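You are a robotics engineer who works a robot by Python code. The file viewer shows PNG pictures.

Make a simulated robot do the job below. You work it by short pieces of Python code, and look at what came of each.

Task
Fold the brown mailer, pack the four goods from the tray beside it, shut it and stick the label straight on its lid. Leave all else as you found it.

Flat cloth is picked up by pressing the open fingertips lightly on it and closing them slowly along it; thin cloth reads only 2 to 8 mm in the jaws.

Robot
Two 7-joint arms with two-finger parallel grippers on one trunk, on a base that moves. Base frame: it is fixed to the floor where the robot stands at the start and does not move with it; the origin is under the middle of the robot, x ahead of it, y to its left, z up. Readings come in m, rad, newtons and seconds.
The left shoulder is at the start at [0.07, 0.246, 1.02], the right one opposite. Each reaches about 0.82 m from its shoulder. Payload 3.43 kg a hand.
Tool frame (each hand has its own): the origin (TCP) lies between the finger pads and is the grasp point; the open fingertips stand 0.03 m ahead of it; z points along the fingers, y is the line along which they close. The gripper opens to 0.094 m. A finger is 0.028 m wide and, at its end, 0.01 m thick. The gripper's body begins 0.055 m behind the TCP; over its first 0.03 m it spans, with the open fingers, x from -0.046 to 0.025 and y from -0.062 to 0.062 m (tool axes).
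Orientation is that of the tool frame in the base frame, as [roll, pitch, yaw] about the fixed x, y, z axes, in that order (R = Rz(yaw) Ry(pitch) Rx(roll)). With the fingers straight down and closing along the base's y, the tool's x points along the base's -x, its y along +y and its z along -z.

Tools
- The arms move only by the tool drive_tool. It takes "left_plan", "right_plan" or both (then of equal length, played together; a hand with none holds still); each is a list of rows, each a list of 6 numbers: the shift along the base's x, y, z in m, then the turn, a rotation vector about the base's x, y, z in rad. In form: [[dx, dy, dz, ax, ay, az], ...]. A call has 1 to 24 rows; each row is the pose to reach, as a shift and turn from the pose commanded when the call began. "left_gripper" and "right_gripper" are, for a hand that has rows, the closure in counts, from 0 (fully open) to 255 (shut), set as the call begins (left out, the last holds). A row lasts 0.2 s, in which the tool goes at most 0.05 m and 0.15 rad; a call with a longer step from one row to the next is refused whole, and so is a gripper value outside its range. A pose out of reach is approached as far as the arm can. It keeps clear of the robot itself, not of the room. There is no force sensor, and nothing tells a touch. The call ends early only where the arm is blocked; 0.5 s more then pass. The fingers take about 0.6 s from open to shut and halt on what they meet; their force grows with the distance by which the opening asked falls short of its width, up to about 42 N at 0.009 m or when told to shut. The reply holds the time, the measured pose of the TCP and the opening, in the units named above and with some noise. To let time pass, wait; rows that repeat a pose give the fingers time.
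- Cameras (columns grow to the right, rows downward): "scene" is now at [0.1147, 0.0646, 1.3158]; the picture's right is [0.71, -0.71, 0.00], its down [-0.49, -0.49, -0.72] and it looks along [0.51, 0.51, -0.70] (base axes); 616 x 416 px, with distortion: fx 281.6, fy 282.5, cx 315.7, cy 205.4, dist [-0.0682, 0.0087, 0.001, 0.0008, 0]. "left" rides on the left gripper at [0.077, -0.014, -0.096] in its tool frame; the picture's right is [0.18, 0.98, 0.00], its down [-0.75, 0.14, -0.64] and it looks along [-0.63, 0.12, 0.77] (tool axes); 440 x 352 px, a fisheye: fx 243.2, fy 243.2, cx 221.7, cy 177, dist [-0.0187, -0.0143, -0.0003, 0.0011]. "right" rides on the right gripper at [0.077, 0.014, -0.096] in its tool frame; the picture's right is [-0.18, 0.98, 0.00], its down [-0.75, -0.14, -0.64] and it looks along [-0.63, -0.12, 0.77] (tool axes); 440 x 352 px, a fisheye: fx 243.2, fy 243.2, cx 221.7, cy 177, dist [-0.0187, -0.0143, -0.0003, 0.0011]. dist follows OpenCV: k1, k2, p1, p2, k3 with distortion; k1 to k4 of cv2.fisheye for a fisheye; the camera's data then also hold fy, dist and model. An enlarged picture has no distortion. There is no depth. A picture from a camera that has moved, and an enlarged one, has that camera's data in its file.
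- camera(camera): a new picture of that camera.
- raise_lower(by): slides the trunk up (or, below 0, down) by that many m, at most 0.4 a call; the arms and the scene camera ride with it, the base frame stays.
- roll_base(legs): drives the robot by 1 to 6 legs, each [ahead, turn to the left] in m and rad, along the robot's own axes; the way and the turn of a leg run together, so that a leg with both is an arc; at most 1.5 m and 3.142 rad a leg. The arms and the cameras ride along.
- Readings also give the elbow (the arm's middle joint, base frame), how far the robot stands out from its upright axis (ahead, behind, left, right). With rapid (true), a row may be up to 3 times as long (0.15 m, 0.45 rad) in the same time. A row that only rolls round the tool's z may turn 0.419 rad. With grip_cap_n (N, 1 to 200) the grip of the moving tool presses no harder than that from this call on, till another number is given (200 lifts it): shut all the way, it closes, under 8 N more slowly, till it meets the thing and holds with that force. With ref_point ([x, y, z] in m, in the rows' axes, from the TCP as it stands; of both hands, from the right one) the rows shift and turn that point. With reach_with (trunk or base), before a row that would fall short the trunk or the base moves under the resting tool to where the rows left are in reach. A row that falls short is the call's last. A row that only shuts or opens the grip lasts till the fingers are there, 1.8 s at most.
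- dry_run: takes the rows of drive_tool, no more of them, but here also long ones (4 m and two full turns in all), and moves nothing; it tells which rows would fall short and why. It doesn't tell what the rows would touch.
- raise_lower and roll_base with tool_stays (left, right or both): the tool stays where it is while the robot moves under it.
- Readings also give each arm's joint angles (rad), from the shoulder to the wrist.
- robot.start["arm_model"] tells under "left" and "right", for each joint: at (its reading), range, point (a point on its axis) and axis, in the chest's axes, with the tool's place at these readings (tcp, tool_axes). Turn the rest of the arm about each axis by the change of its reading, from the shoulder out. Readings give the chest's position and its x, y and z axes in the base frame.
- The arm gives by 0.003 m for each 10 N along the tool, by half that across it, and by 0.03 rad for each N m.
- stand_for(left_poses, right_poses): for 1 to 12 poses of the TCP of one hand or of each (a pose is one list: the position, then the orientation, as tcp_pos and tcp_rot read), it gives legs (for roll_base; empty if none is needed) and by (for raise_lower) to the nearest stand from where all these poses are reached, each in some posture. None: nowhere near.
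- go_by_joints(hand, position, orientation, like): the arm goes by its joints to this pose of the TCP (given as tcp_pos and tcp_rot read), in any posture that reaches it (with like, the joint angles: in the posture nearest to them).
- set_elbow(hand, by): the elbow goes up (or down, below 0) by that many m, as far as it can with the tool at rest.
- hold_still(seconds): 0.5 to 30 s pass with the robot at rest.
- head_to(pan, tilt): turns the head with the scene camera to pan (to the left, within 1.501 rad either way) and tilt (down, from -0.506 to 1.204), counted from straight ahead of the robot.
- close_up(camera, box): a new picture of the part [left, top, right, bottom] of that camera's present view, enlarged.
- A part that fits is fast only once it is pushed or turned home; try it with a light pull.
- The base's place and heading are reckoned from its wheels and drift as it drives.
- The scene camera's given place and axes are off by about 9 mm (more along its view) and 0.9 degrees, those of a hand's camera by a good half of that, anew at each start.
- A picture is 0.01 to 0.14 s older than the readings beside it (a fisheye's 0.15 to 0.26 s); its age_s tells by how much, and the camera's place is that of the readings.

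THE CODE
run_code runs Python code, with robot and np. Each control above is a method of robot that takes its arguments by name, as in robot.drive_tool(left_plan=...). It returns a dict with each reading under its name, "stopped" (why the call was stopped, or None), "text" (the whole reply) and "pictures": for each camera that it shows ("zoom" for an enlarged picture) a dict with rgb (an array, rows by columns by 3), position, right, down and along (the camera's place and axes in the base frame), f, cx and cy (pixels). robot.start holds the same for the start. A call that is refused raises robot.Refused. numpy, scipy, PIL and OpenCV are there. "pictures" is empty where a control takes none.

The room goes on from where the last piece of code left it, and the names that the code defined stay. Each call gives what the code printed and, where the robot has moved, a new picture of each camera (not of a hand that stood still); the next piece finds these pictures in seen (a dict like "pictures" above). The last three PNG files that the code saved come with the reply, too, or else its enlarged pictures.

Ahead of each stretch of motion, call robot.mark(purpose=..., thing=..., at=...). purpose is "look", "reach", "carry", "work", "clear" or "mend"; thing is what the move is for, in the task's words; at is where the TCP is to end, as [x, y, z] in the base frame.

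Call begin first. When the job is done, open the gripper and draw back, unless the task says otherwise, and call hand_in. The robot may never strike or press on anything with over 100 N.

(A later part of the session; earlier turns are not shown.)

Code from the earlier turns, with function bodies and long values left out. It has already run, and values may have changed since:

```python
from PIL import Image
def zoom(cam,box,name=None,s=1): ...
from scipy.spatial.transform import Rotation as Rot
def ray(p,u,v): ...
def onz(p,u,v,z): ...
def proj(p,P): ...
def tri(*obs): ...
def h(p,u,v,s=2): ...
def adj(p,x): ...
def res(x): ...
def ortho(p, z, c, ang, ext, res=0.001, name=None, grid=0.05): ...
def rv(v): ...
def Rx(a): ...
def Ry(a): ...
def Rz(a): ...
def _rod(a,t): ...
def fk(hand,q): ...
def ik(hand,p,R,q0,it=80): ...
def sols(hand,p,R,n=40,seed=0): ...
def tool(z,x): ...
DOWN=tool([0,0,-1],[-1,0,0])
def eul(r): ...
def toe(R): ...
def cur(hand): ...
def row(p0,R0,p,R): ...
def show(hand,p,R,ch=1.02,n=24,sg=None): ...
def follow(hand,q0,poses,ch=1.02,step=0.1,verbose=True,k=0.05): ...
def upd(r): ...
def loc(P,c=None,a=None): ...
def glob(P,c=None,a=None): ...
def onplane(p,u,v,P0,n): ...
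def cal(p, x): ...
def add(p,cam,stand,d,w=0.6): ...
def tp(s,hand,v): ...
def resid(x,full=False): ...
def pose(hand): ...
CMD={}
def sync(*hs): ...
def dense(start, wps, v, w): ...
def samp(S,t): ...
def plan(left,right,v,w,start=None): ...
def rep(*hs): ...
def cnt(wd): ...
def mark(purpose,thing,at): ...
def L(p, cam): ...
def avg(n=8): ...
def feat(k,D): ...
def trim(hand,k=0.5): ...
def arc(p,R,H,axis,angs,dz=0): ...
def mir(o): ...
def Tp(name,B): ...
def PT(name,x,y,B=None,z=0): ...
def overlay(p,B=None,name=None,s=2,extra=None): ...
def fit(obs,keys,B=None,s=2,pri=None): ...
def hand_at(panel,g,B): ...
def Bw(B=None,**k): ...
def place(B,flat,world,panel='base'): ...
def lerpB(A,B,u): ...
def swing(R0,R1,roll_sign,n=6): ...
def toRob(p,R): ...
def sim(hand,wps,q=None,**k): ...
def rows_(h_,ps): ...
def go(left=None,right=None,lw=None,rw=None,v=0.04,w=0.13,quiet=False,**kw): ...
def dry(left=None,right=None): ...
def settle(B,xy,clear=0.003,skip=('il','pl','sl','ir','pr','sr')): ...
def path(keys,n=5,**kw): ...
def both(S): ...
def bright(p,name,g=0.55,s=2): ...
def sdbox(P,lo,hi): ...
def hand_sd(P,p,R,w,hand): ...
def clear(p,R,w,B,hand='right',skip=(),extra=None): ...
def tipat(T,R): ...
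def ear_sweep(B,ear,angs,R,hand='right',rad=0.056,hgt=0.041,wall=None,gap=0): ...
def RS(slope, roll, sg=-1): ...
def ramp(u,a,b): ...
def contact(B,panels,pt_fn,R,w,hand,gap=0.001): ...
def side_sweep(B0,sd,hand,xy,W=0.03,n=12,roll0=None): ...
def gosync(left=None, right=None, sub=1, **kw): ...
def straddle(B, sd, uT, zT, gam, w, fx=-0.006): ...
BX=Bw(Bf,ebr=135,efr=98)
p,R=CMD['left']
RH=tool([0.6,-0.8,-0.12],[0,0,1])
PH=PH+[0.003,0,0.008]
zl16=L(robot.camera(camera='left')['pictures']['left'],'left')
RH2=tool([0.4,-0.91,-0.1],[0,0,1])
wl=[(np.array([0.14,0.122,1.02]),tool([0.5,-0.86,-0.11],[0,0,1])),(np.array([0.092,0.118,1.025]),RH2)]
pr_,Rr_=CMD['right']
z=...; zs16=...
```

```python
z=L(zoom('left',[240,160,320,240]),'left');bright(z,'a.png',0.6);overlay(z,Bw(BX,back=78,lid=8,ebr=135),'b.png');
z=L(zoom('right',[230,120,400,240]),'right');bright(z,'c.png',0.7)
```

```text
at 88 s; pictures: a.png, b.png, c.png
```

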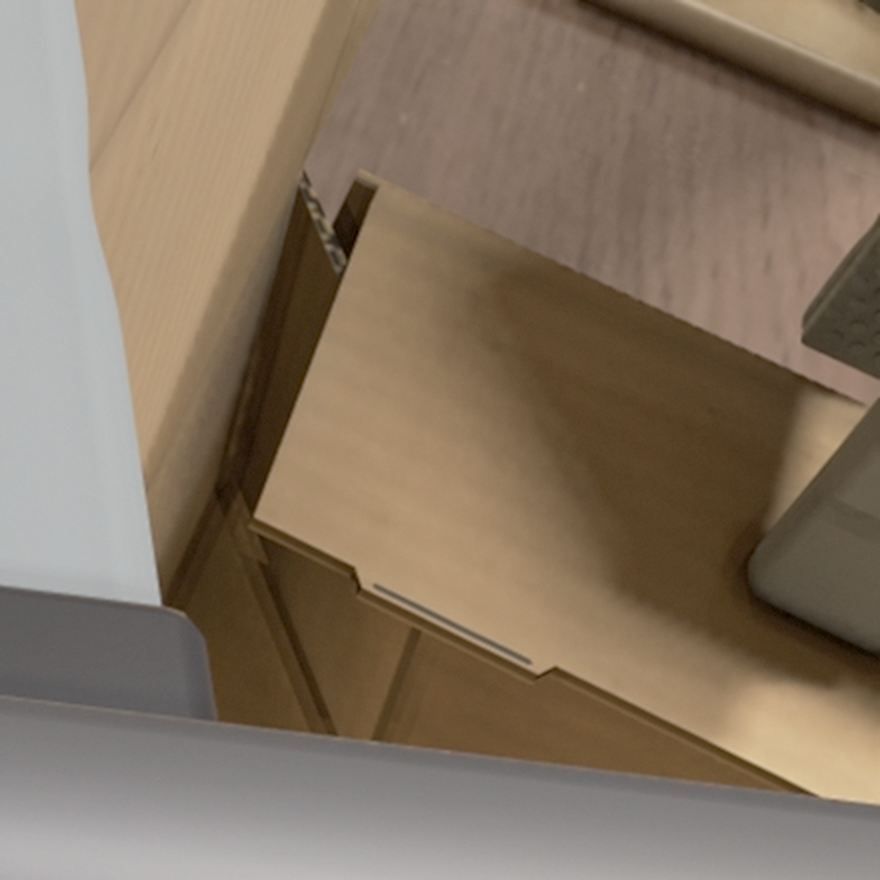

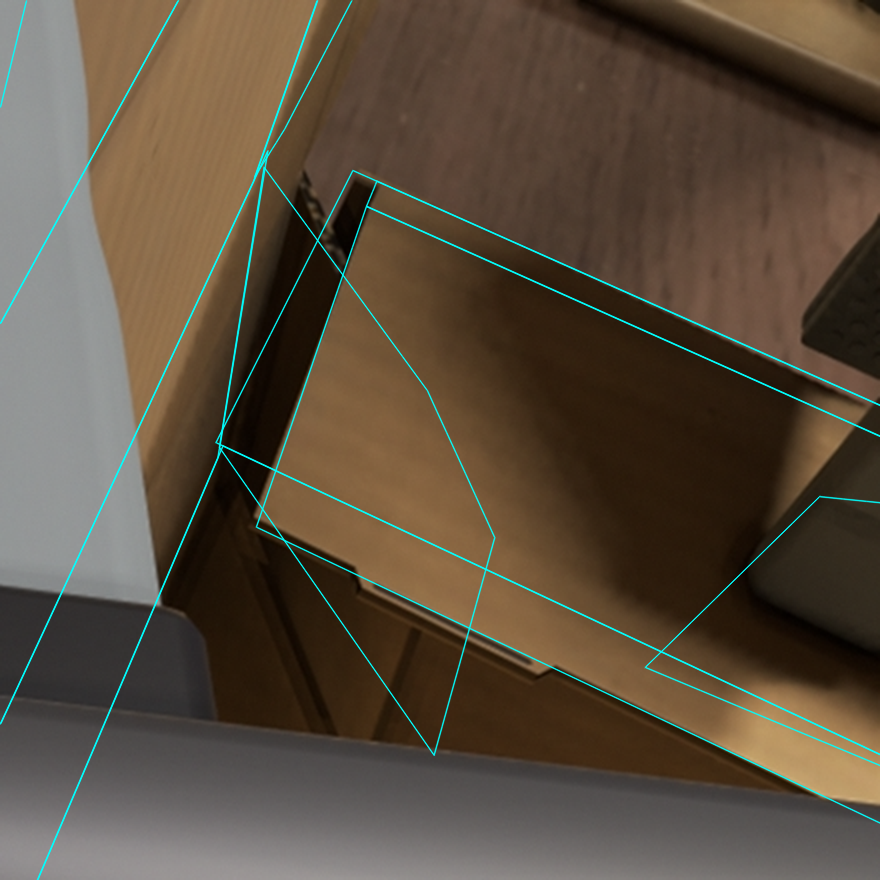

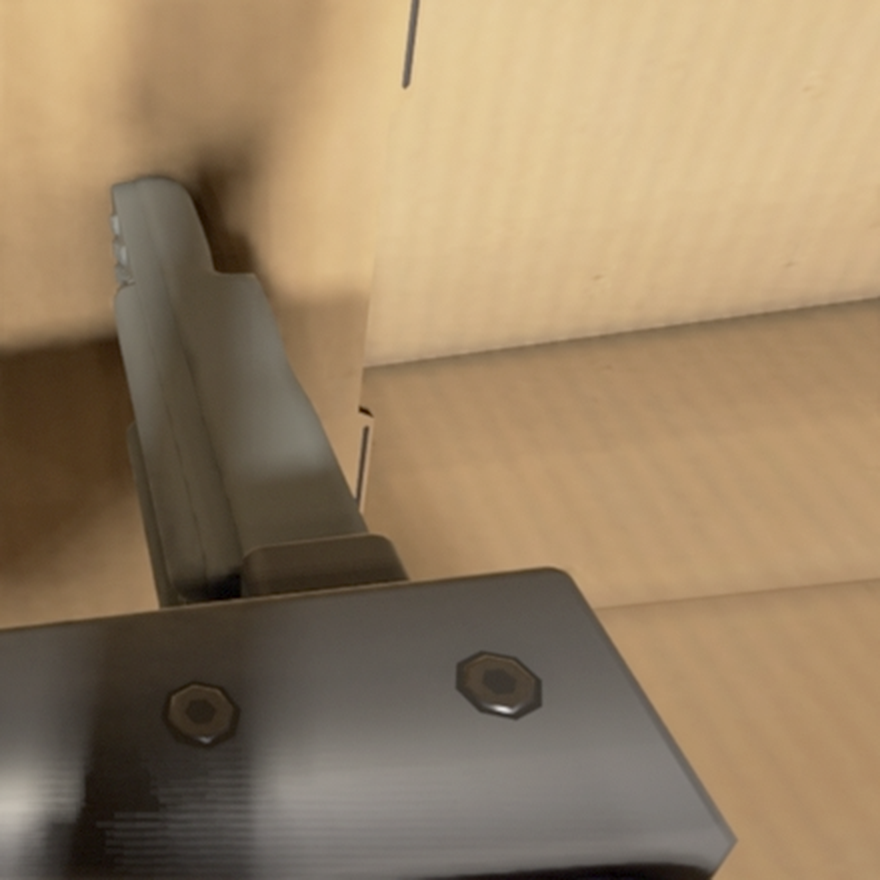

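```python
pr_,Rr_=CMD['right']
piv=pr_+Rr_@[0.012,0.03,0.03]
R2=Ry(-14)@Rr_;p2=piv+[0,0,0.0055]-R2@[0.012,0.03,0.03]
wl=[(np.array([0.06,0.115,1.024]),tool([0.33,-0.94,-0.1],[0,0,1])),(np.array([0.03,0.113,1.02]),tool([0.28,-0.95,-0.1],[0,0,1]))]
if dry(left=wl,right=[(p2,R2)]):
    mark('mend','back right ear of the mailer',wl[-1][0])
    r=go(left=wl,right=[(p2,R2)],v=0.012)
    zs16=L(zoom('scene',[180,50,400,270]),'scene');overlay(zs16,Bw(BX,back=86,lid=15,ebr=90,sl=0),'a.png');
    z=L(zoom('left',[220,130,350,250]),'left');bright(z,'b.png',0.6)
```

```text
every row is in reach
left p [0.0311 0.115  1.0201] err mm [1.1 2.  0.1] deg [0.1 0.  0.1] w 0.0 q [ 0.94  1.07  2.14  1.48  2.45  1.1  -1.83] elb [-0.35  0.38  1.06]
right p [-0.044  -0.1036  0.8794] err mm [0.7 0.3 3.5] deg [0.2 0.2 0.4] w 0.0498 q [ 1.77  0.22  1.13  1.58  1.16  1.31 -2.13] elb [-0.21 -0.39  1.19]
at 90 s; pictures: scene, right, left, a.png, b.png
```

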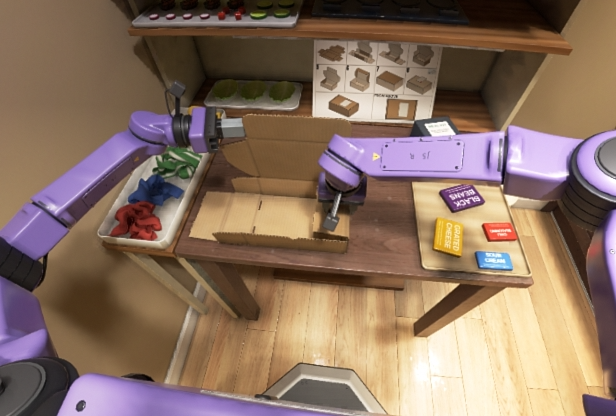

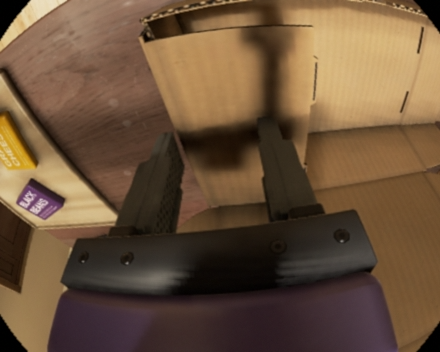

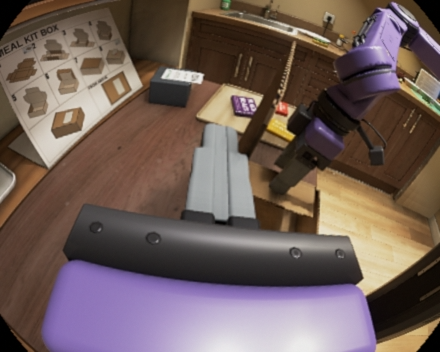

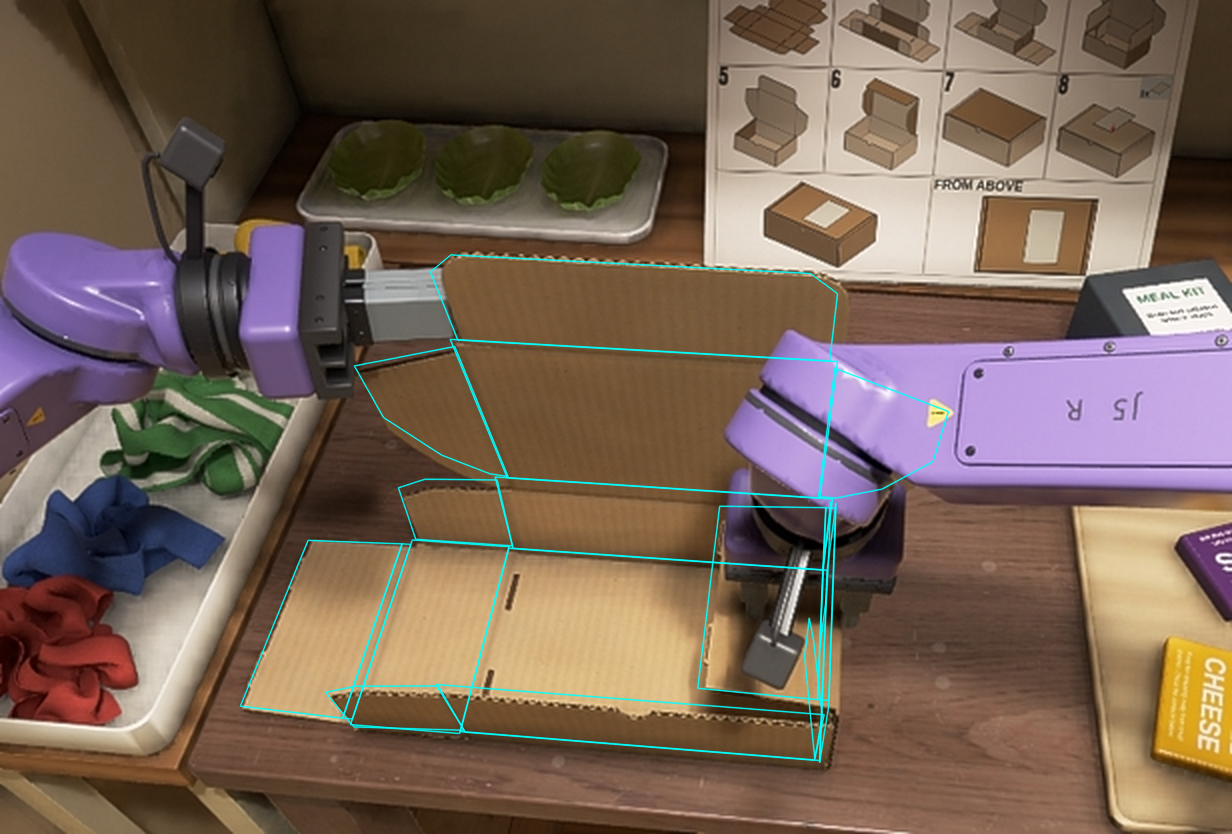

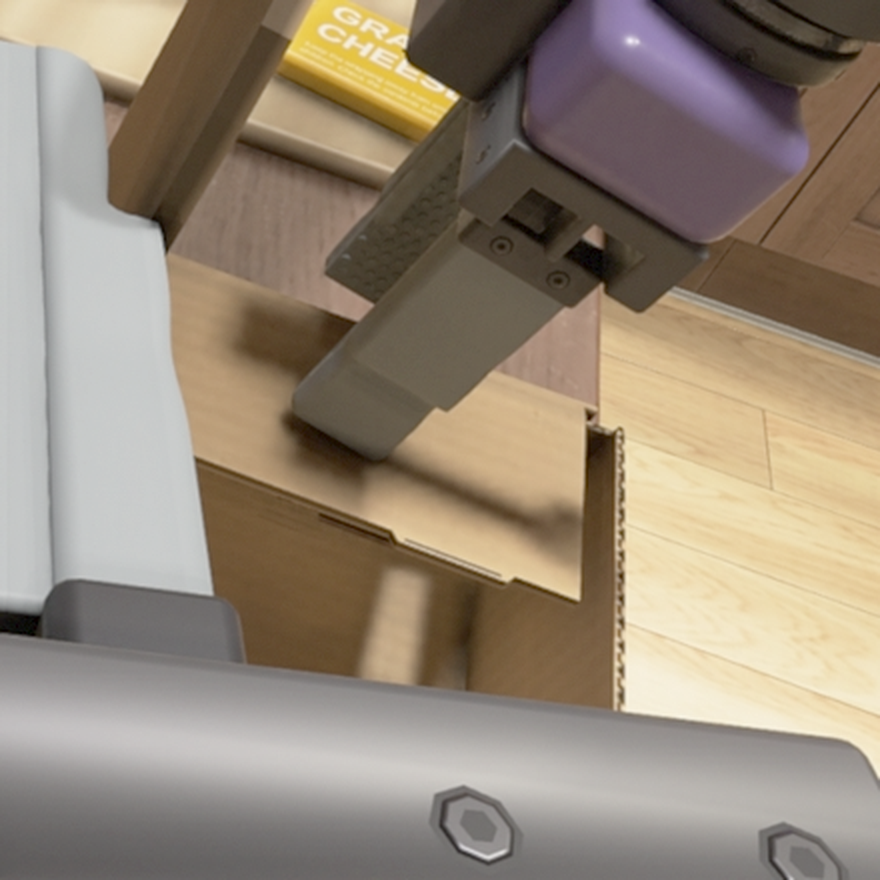

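```python
zs17=L(zoom('scene',[185,160,375,265],'c.png',2),'scene')
zl17=z
zr17=L(zoom('right',[125,0,260,110]),'right');bright(zr17,'b.png',0.7)
B_=Bw(BX,y=-0.001,back=90,lid=12,ebr=140,efr=92,sl=0,front=82,pr=85)
a=overlay(zl17,B_);Image.fromarray((255*(a/255.)**0.6).astype(np.uint8)).save('a.png')
```

```text
at 90 s; pictures: c.png, b.png, a.png
```

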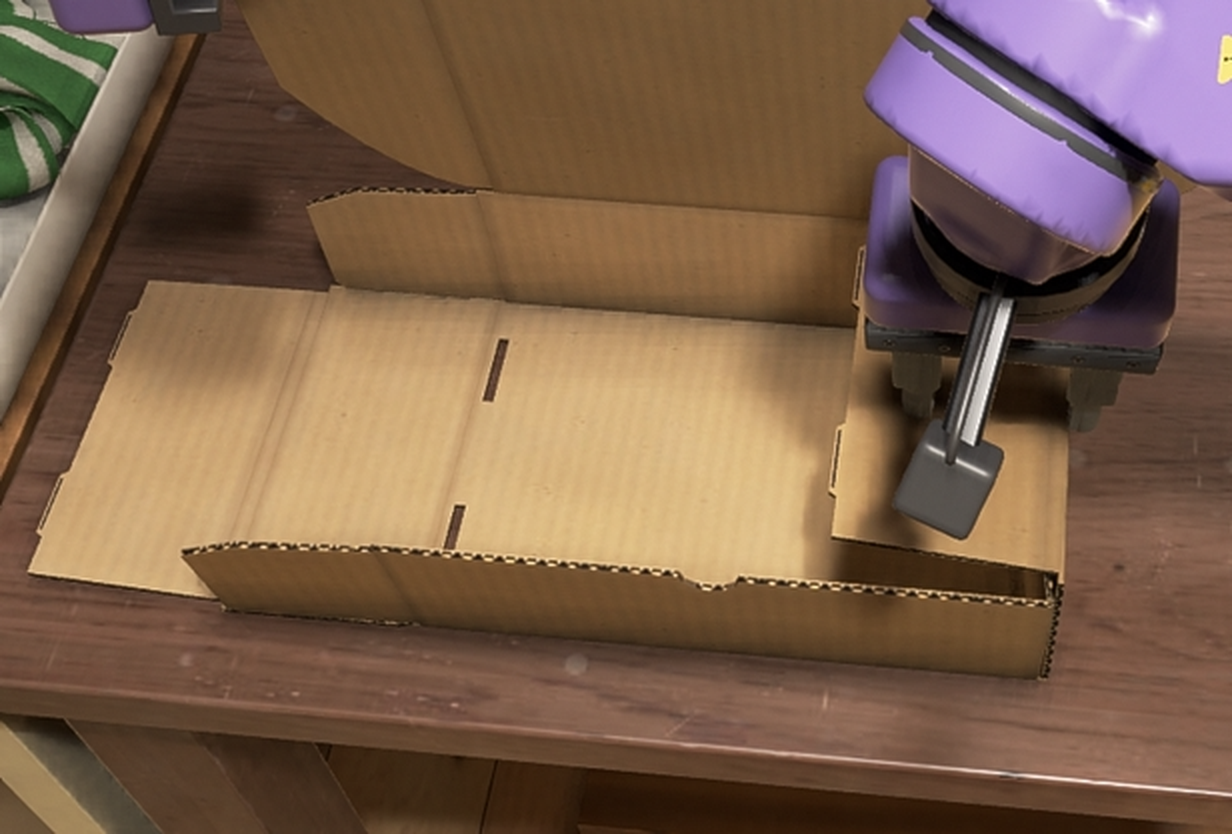

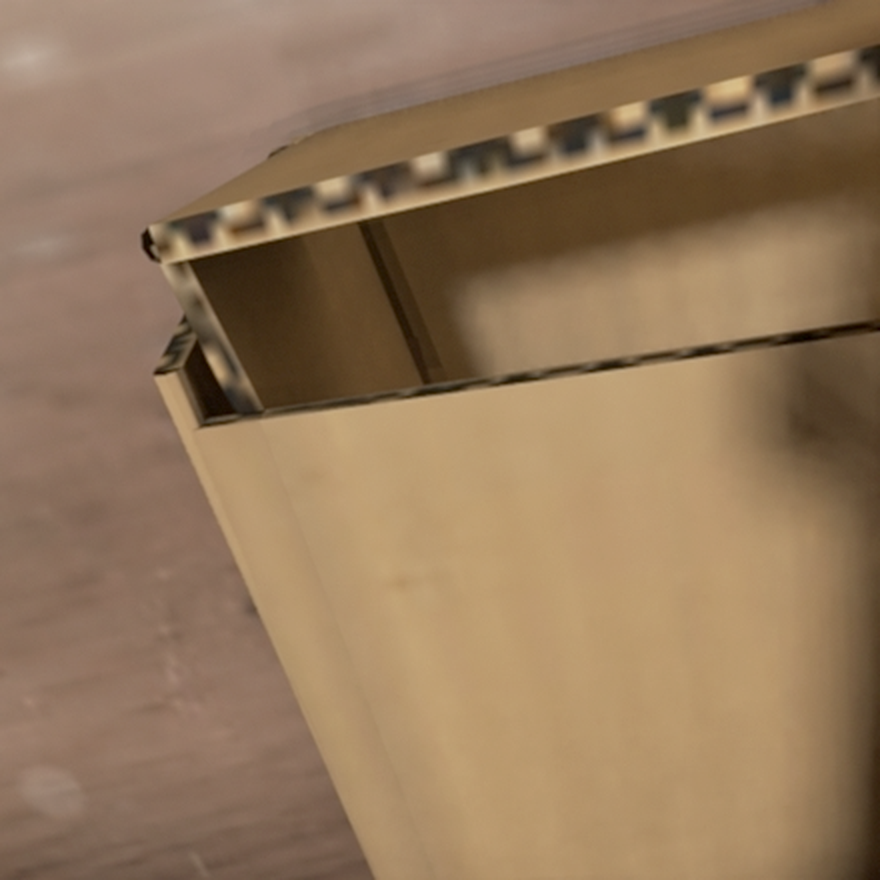

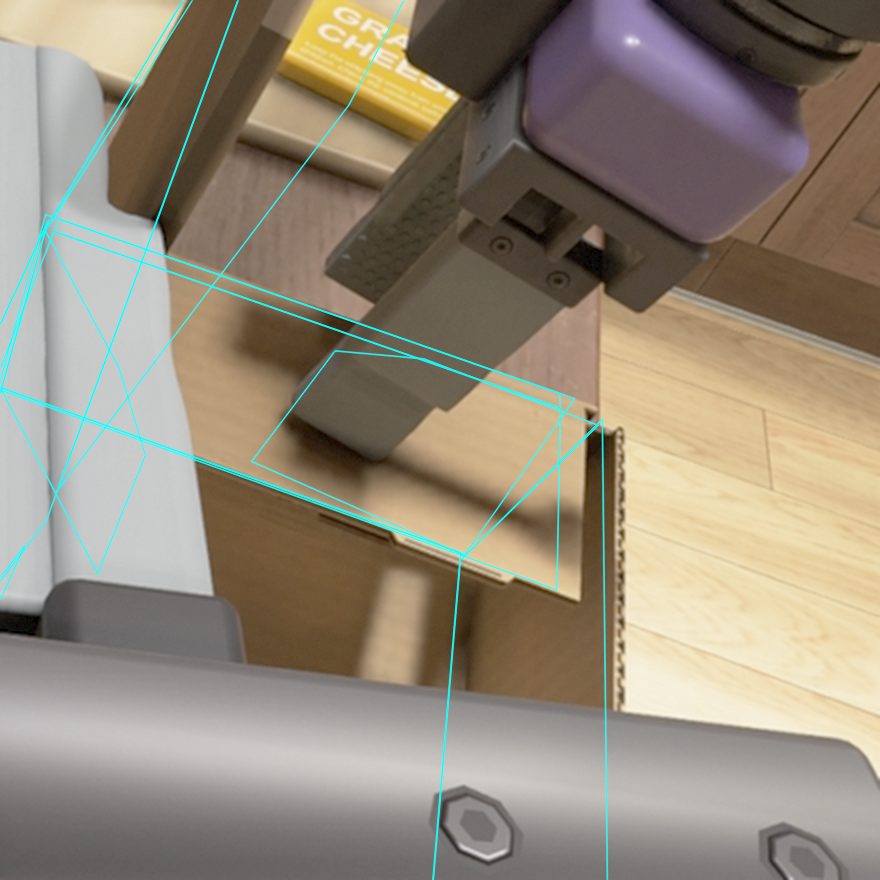

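```python
obs=[(zs17,'base',.043,.119,496,370),(zs17,'base',-.026,.119,460,506),(zs17,'il',-.075,.2854,29,572),(zs17,'il',.075,.2854,149,282),(zs17,'ebl',.141,.199,308,204),(zs17,'efl',-.141,.199,182,552),(zs17,'base',-.082,-.125,1046,678),(zs17,'front',-.158,-.1225,1052,604),(zs17,'ir',-.075,-.2854,833,537),(zs17,'sr',-.0825,-.203,1062,585),(zs17,'lid',.159,.1125,492,191),(zs17,'front',-.158,.0102,680,575),(zs17,'front',-.158,-.0102,738,578)]
BX=fit(obs,['x','y','yaw','front','back','sr','pr'],Bw(B_,ebr=92))
p,R=pose('right');print('T',p+R@[0,-0.025,0.03],'hinge',PT('sr',0,-0.203))
bias=np.array([0.0005,0,0.0015])
def press(hand,target,step=0.004,lim=0.005,**kw):
    # guarded move: stops when the hand lags its aim by more than lim
    p0,R0=CMD[hand];P,Q=target;n=int(np.ceil(np.linalg.norm(P-p0)/step));o=Rot.from_matrix(Q@R0.T).as_rotvec()
    for i in range(1,n+1):
        go(**{hand:[(p0+(P-p0)*i/n,rv(o*i/n)@R0)]},quiet=True,**kw)
        e=pose(hand)[0]-CMD[hand][0]-(bias if hand=='right' else 0);print(i,CMD[hand][0],(e*1000).round(1))
        if np.linalg.norm(e)>lim: print('load');return False
    return True
pr_,Rr_=CMD['right']
mark('work','right inner flap of the mailer',pr_+[0,-0.003,-0.02])
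press('right',(pr_+[0,-0.003,-0.02],Rr_),step=0.01,lim=0.0055)
z=L(zoom('left',[220,130,350,250]),'left');bright(z,'b.png',0.6)
```

```text
{'x': -0.0307, 'y': -0.0018, 'yaw': 0.0, 'front': 83.3, 'back': 91.5, 'sr': 89.3, 'pr': 86.3} res [0.1 0.8 1.9 1.5 1.  2.3 2.  0.6 0.2 0.6 3.1 1.5 1.3]
T [-0.037  -0.1284  0.8501] hinge [-0.0307 -0.1279  0.8394]
1 [-0.0447 -0.1049  0.8693] [-0.1  2.3  3.1]
2 [-0.0447 -0.1059  0.8626] [-0.9  1.8  9.2]
load
at 91 s; pictures: scene, right, b.png
```

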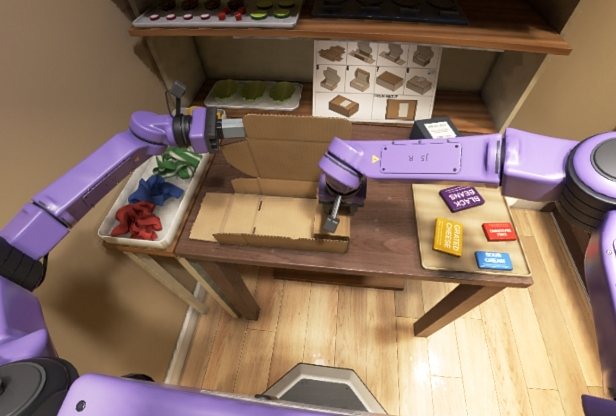

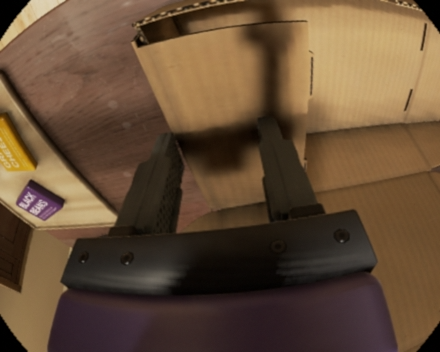

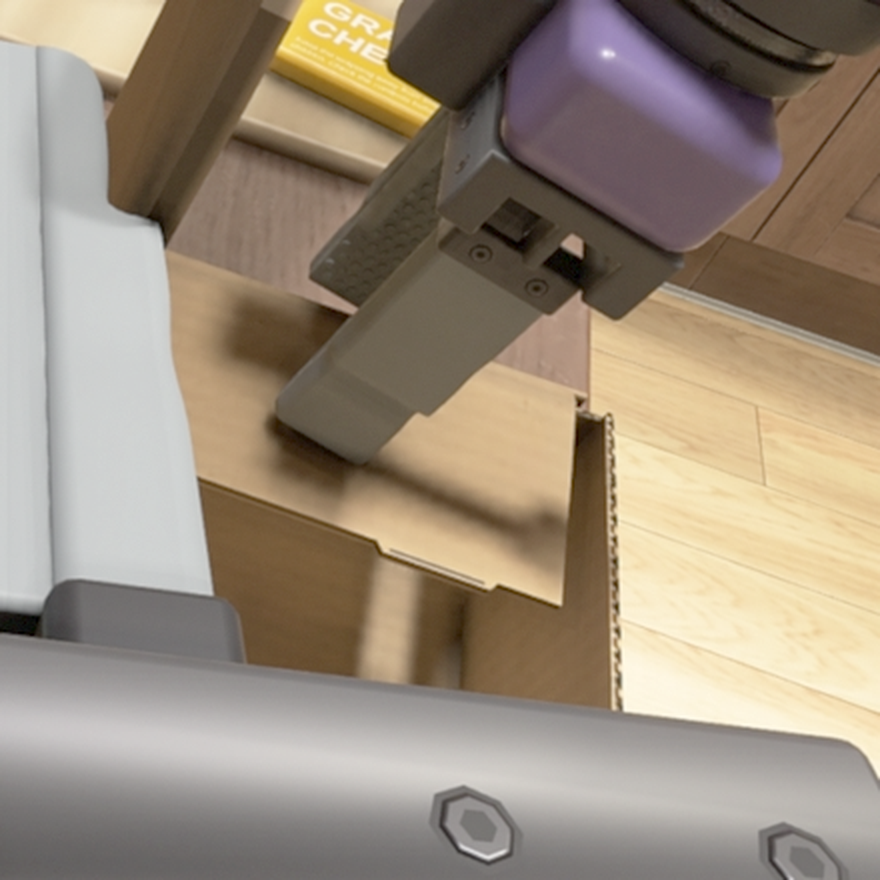

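```python
pr_,Rr_=CMD['right']
z=L(zoom('right',[140,110,210,180]),'right');bright(z,'a.png',0.6)
z=L(zoom('left',[255,155,300,200]),'left');bright(z,'b.png',0.7)
z=L(zoom('scene',[320,190,370,240]),'scene');bright(z,'c.png',0.7)
p,R=pose('right');print(p,p+R@[0.012,-0.025,0.03],p+R@[0.012,0.025,0.03])
```

```text
[-0.0451 -0.1042  0.8733] [-0.0495 -0.129   0.8412] [-0.0493 -0.079   0.8414]
at 91 s; pictures: a.png, b.png, c.png
```

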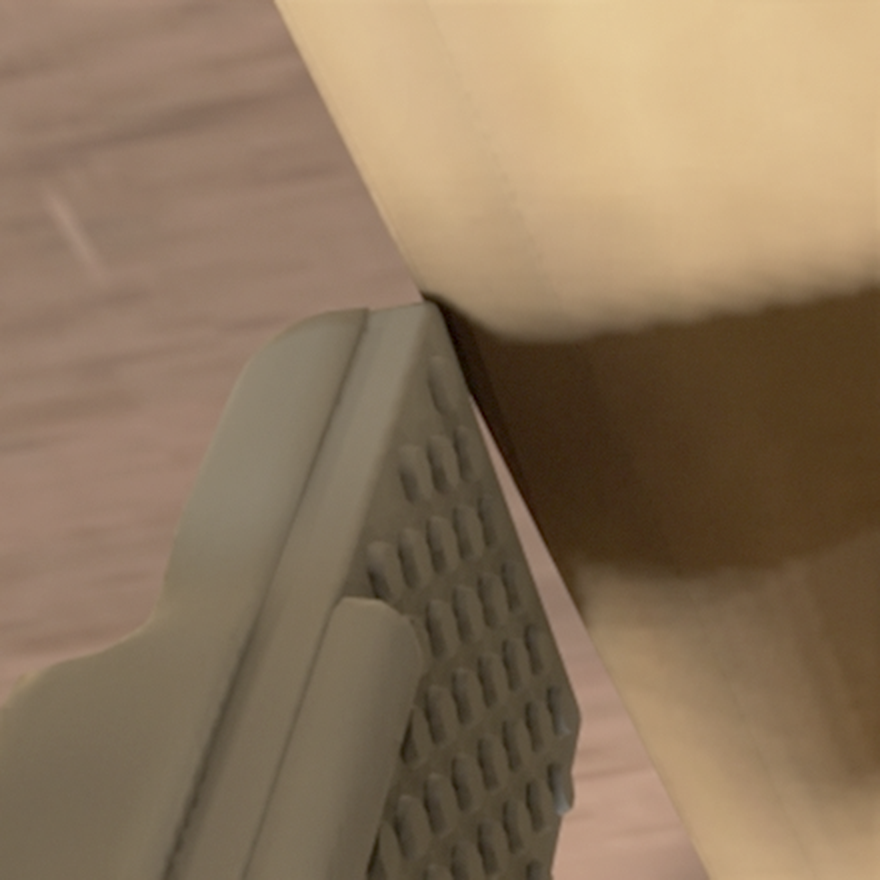

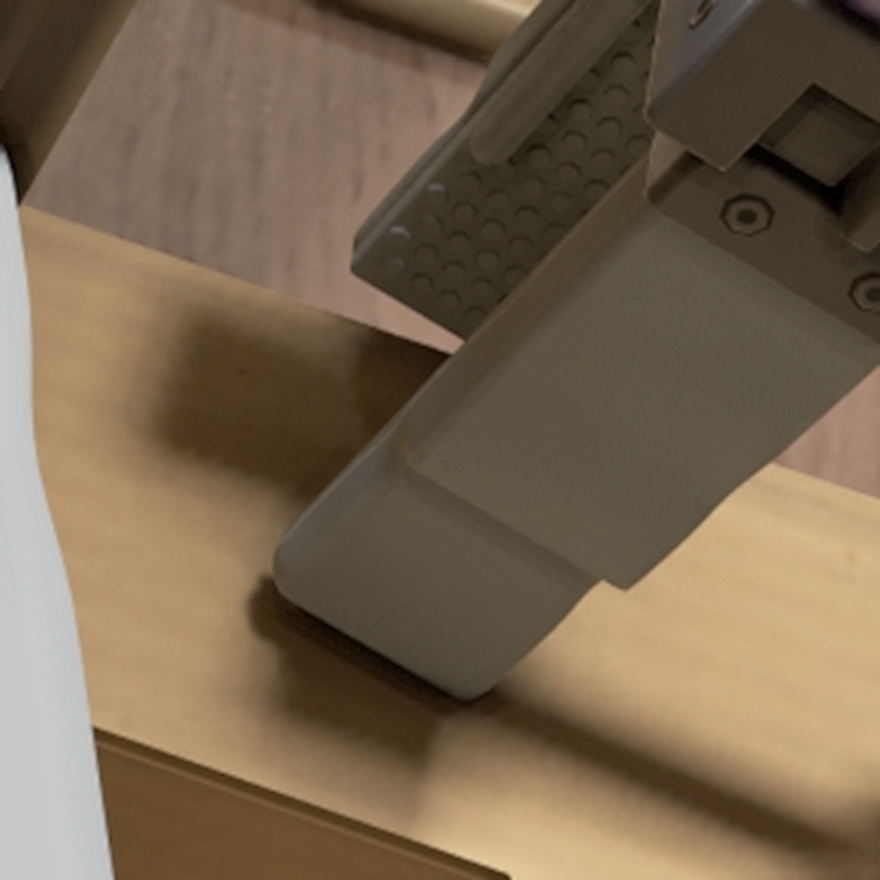

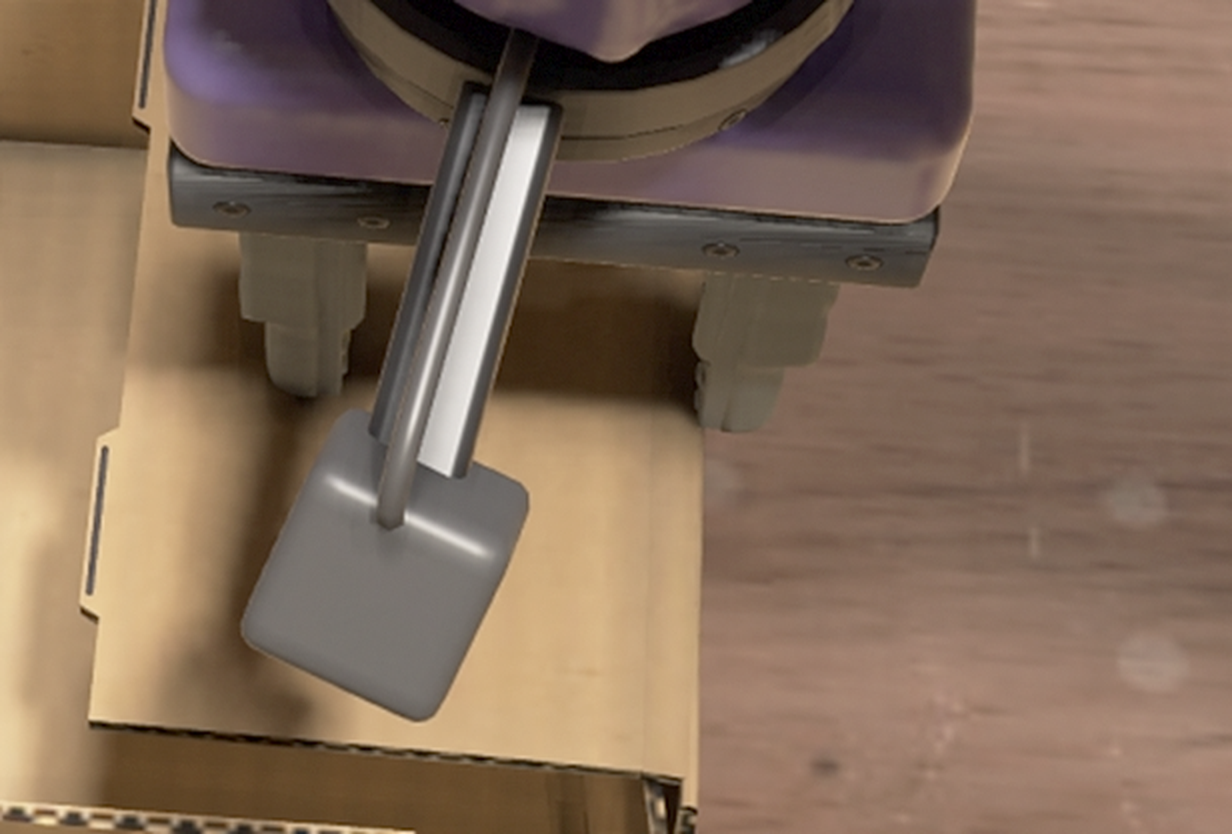

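```python
mark('mend','right inner flap of the mailer',pr_+[0,-0.005,-0.005])
r=go(right=[(pr_+[0,0.001,0.011],Rr_)],quiet=True)
r=go(right=[(pr_+[0,-0.005,0.011],Rr_)],rw=0.062)
pr_,Rr_=CMD['right']
press('right',(pr_+[0,0,-0.018],Rr_),step=0.0061,lim=0.0055)
z=L(zoom('left',[220,130,350,250]),'left');bright(z,'b.png',0.6)
```

```text
right p [-0.0435 -0.11    0.875 ] err mm [1.2 0.9 1.4] deg [-0.1 -0.2  0.2] w 0.0618 q [ 1.75  0.24  1.14  1.6   1.12  1.32 -2.13] elb [-0.21 -0.4   1.18]
1 [-0.0447 -0.1109  0.8676] [-0.1  0.   1.6]
2 [-0.0447 -0.1109  0.8616] [ 0.6 -0.   2.9]
3 [-0.0447 -0.1109  0.8556] [0.6 0.5 1. ]
at 95 s; pictures: scene, right, b.png
```

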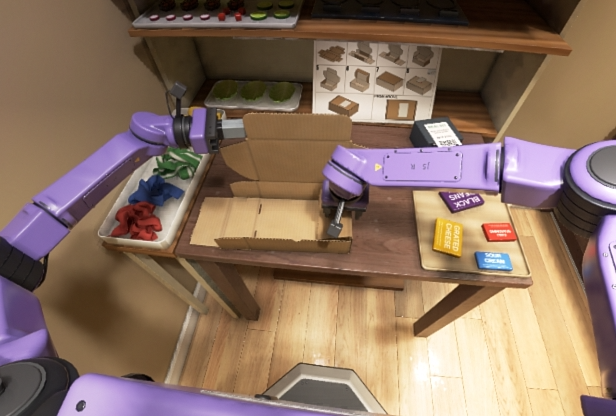

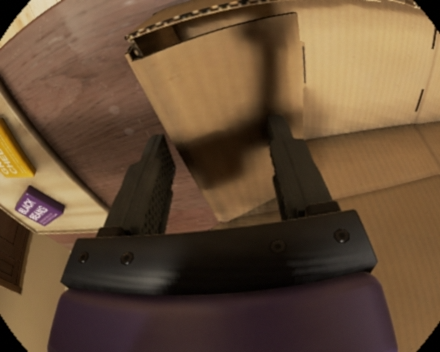

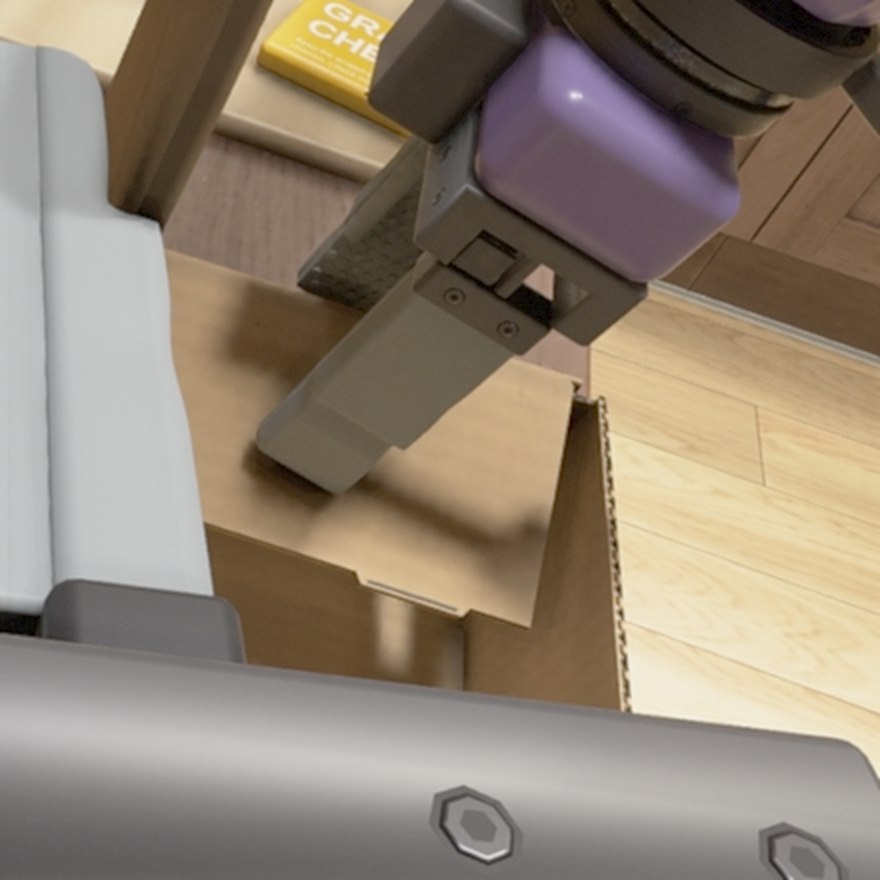

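```python
pr_,Rr_=CMD['right']
mark('work','right inner flap of the mailer',pr_+[0,0,-0.016])
r=go(left=[(np.array([0.08,0.125,1.024]),RH2)],right=[(pr_+[0,0,-0.012],Rr_)],v=0.014)
zs18=L(zoom('scene',[185,160,375,265],'c.png',2),'scene')
zl18=L(zoom('left',[240,150,380,270]),'left');bright(zl18,'b.png',0.6)
```

```text
left p [0.0823 0.1254 1.0234] err mm [ 2.3  0.4 -0.6] deg [-0.1  0.  -0.2] w 0.0 q [ 1.    0.97  2.13  1.32  2.43  1.03 -1.78] elb [-0.33  0.36  1.05]
right p [-0.0436 -0.111   0.8452] err mm [ 1.1 -0.   1.6] deg [-0.1 -0.2  0.3] w 0.0616 q [ 1.7   0.22  1.11  1.57  1.09  1.27 -2.1 ] elb [-0.21 -0.39  1.16]
at 97 s; pictures: scene, right, left, c.png, b.png
```

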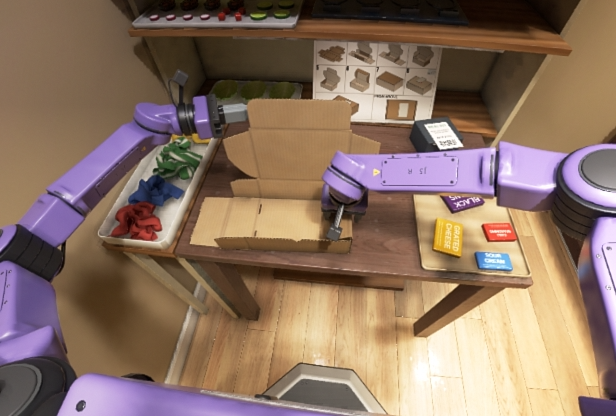

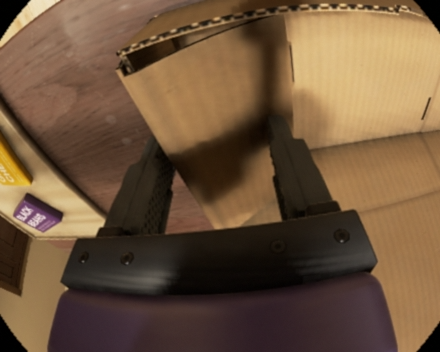

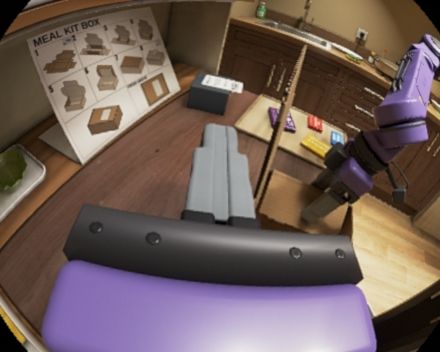

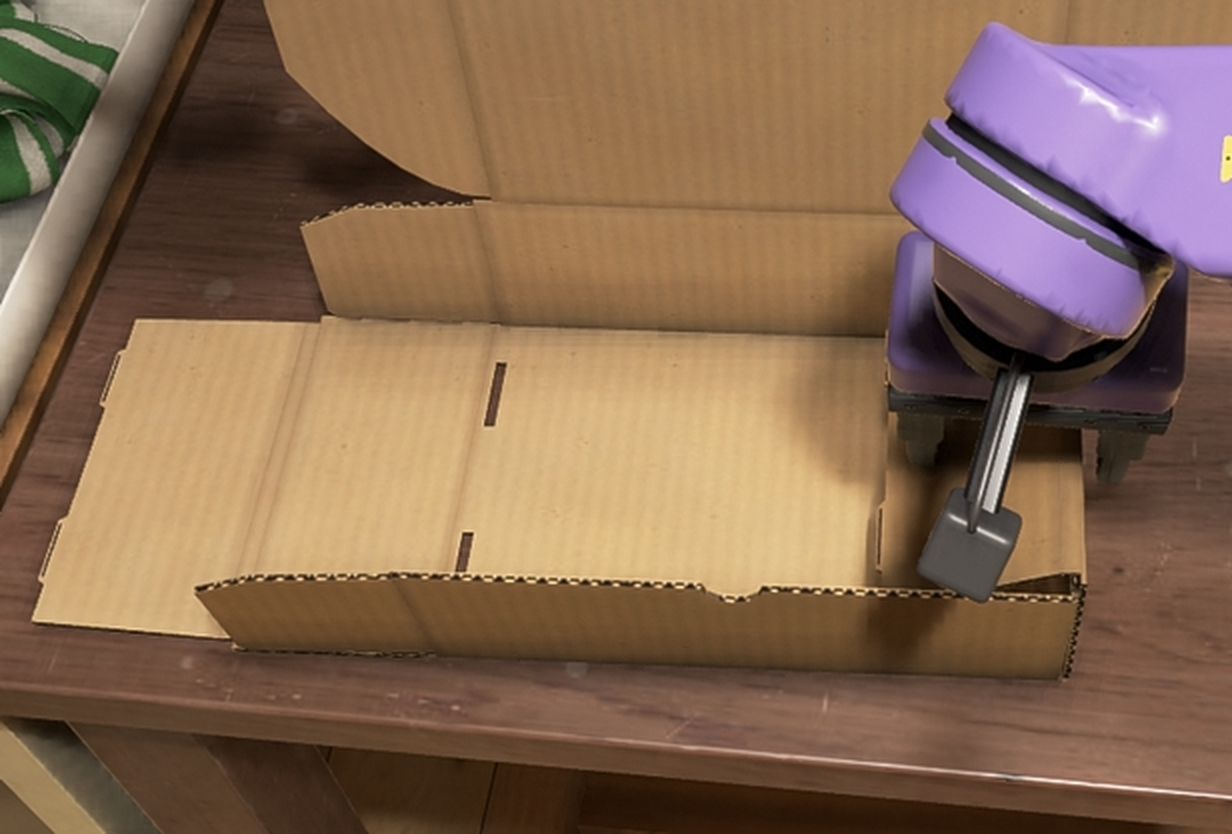

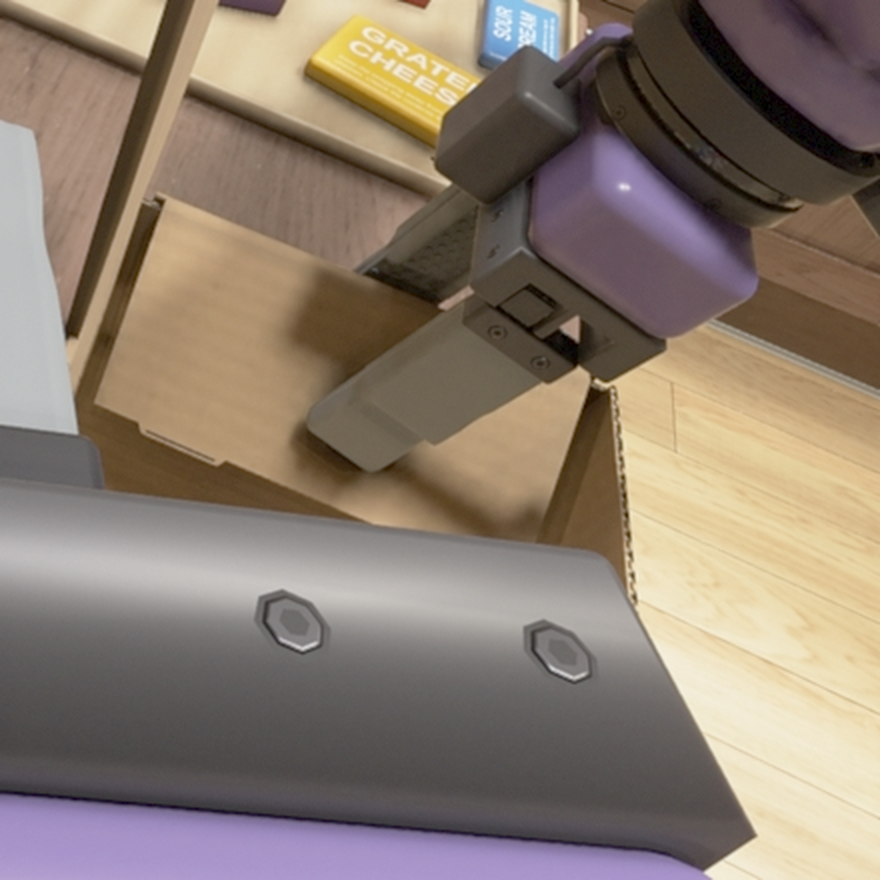

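```python
obs=[(zs18,'base',.043,.119,496,394),(zs18,'base',-.026,.119,468,533),(zs18,'il',-.075,.2854,33,622),(zs18,'il',.075,.2854,135,321),(zs18,'ebl',.141,.199,302,227),(zs18,'efl',-.141,.199,196,590),(zs18,'base',-.082,-.125,1066,680),(zs18,'front',-.158,-.1225,1077,600),(zs18,'sr',-.0825,-.203,1086,583),(zs18,'lid',.159,.1125,489,200),(zs18,'front',-.158,.0102,702,586),(zs18,'front',-.158,-.0102,761,589),(zl18,'sr',.0825,-.203,157,195),(zl18,'ir',.075,-.2854,96,402)]
BX=fit(obs,['x','y','yaw','front','back','sr','ir'],Bw(BX,pr=90,ir=30))
def straddle2(B,sd,uT,zT,w,fx=-0.006,pitch=0):
    sg=-1 if sd=='r' else 1;Rb=Rz(B['yaw']);R=Rb@Ry(pitch)@DOWN
    T=np.array([B['x'],B['y'],0.762])+Rb@[fx,sg*(0.125-uT),zT]
    return T-R@[0,sg*w/2,0.03],R
a1=straddle2(BX,'r',-0.004,0.042,0.05,pitch=-8);a2=straddle2(BX,'r',-0.004,0.032,0.036,pitch=-4);a3=straddle2(BX,'r',-0.004,0.028,0.014,pitch=0)
print(CMD['right'][0],a1[0],a2[0],a3[0])
mark('work','right inner flap of the mailer',a3[0])
r=go(right=[a1],rw=0.05,v=0.008,grip_cap_n=20)
e=pose('right')[0]-CMD['right'][0]
if np.linalg.norm(e)<0.006:
    r=go(right=[a2],rw=0.036,v=0.008)
    e=pose('right')[0]-CMD['right'][0]
    if np.linalg.norm(e)<0.006:
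        r=go(right=[a3+(0.006,),a3],rw=0.0)
zs19=L(zoom('scene',[185,160,375,265],'c.png',2),'scene')
zl19=L(zoom('left',[240,150,380,270]),'left');bright(zl19,'b.png',0.6)
```

```text
{'x': -0.0355, 'y': -0.0057, 'yaw': 3.2, 'front': 84.7, 'back': 85.9, 'sr': 89.0, 'ir': 49.6} res [0.5 0.7 1.8 2.  1.2 2.5 1.7 1.1 0.1 3.2 0.5 1.  1.3 0.5]
[-0.0447 -0.1109  0.8436] [-0.0399 -0.1101  0.8337] [-0.0375 -0.117   0.8239] [-0.0348 -0.1279  0.82  ]
right p [-0.0398 -0.111   0.8364] err mm [ 0.1 -0.8  2.7] deg [-0.2 -0.1  0.3] w 0.0505 q [ 1.66  0.2   1.12  1.45  1.21  1.3  -2.31] elb [-0.21 -0.39  1.15]
right p [-0.0389 -0.1152  0.8266] err mm [-1.4  1.8  2.7] deg [ 0.1 -0.   0.2] w 0.0348 q [ 1.63  0.19  1.13  1.39  1.27  1.32 -2.41] elb [-0.21 -0.38  1.15]
right p [-0.0351 -0.1273  0.8232] err mm [-0.3  0.6  3.2] deg [ 0.9 -0.3  0.4] w 0.0256 q [ 1.61  0.21  1.14  1.34  1.34  1.36 -2.51] elb [-0.21 -0.39  1.14]
at 100 s; pictures: scene, right, c.png, b.png
```

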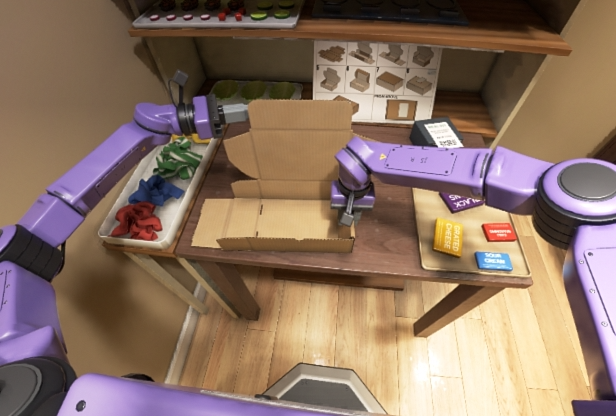

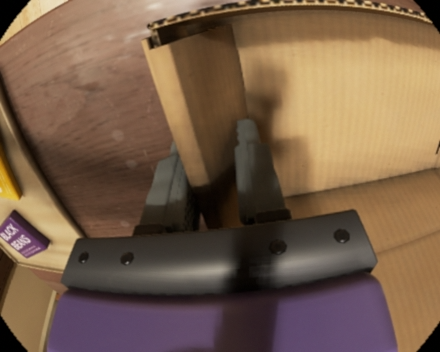

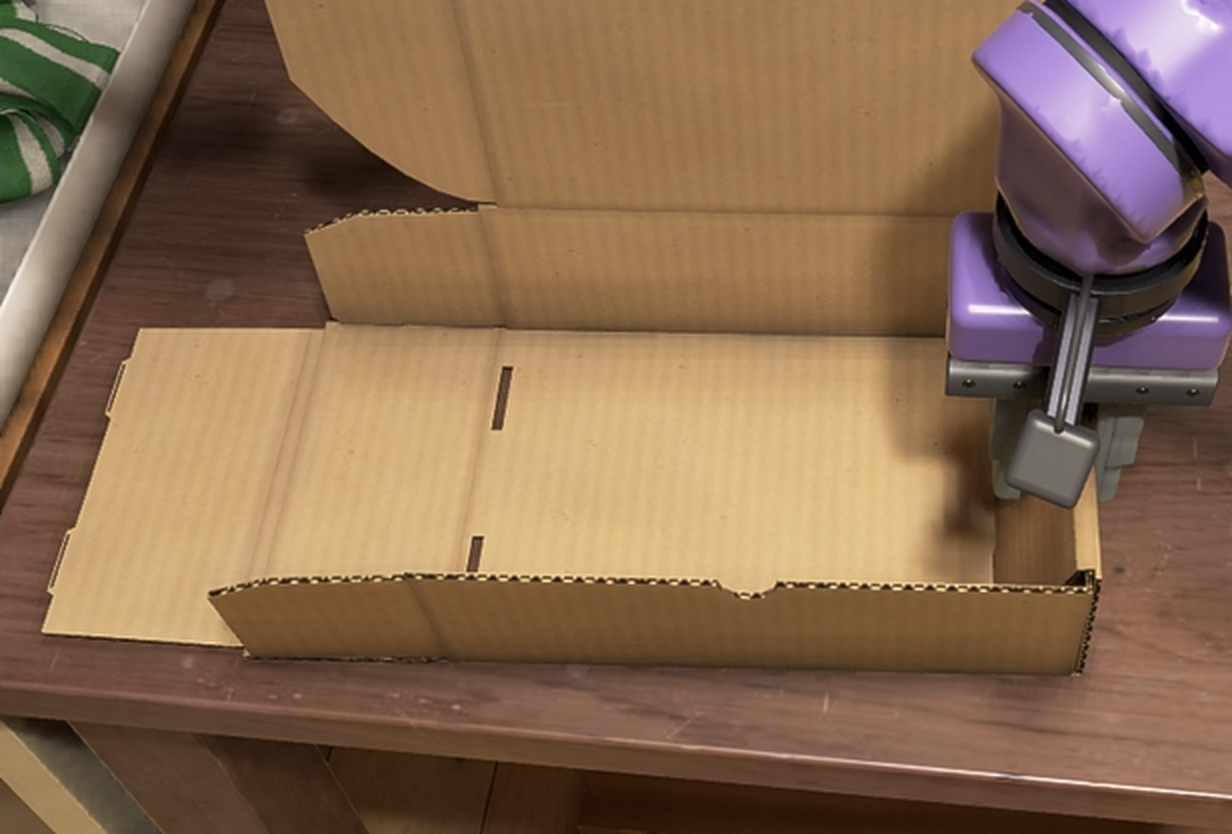

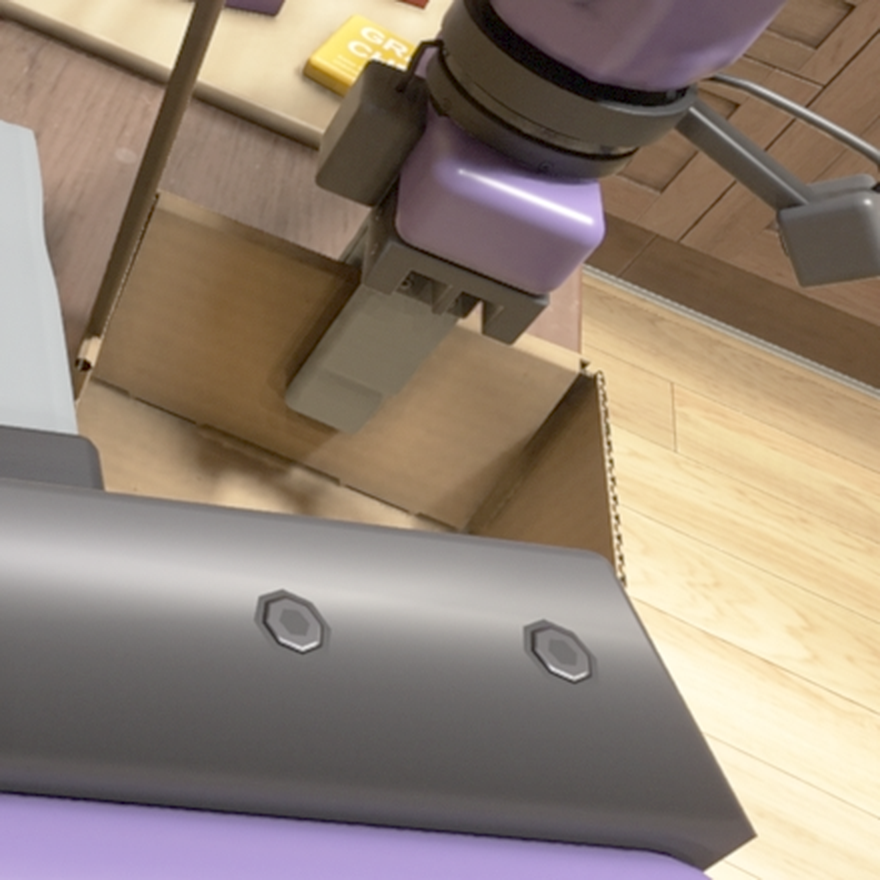

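```python
z=L(zoom('left',[250,205,325,250]),'left');bright(z,'a.png',0.7)
z=L(zoom('right',[140,10,280,150]),'right');bright(z,'b.png',0.7)
```

```text
at 100 s; pictures: a.png, b.png
```

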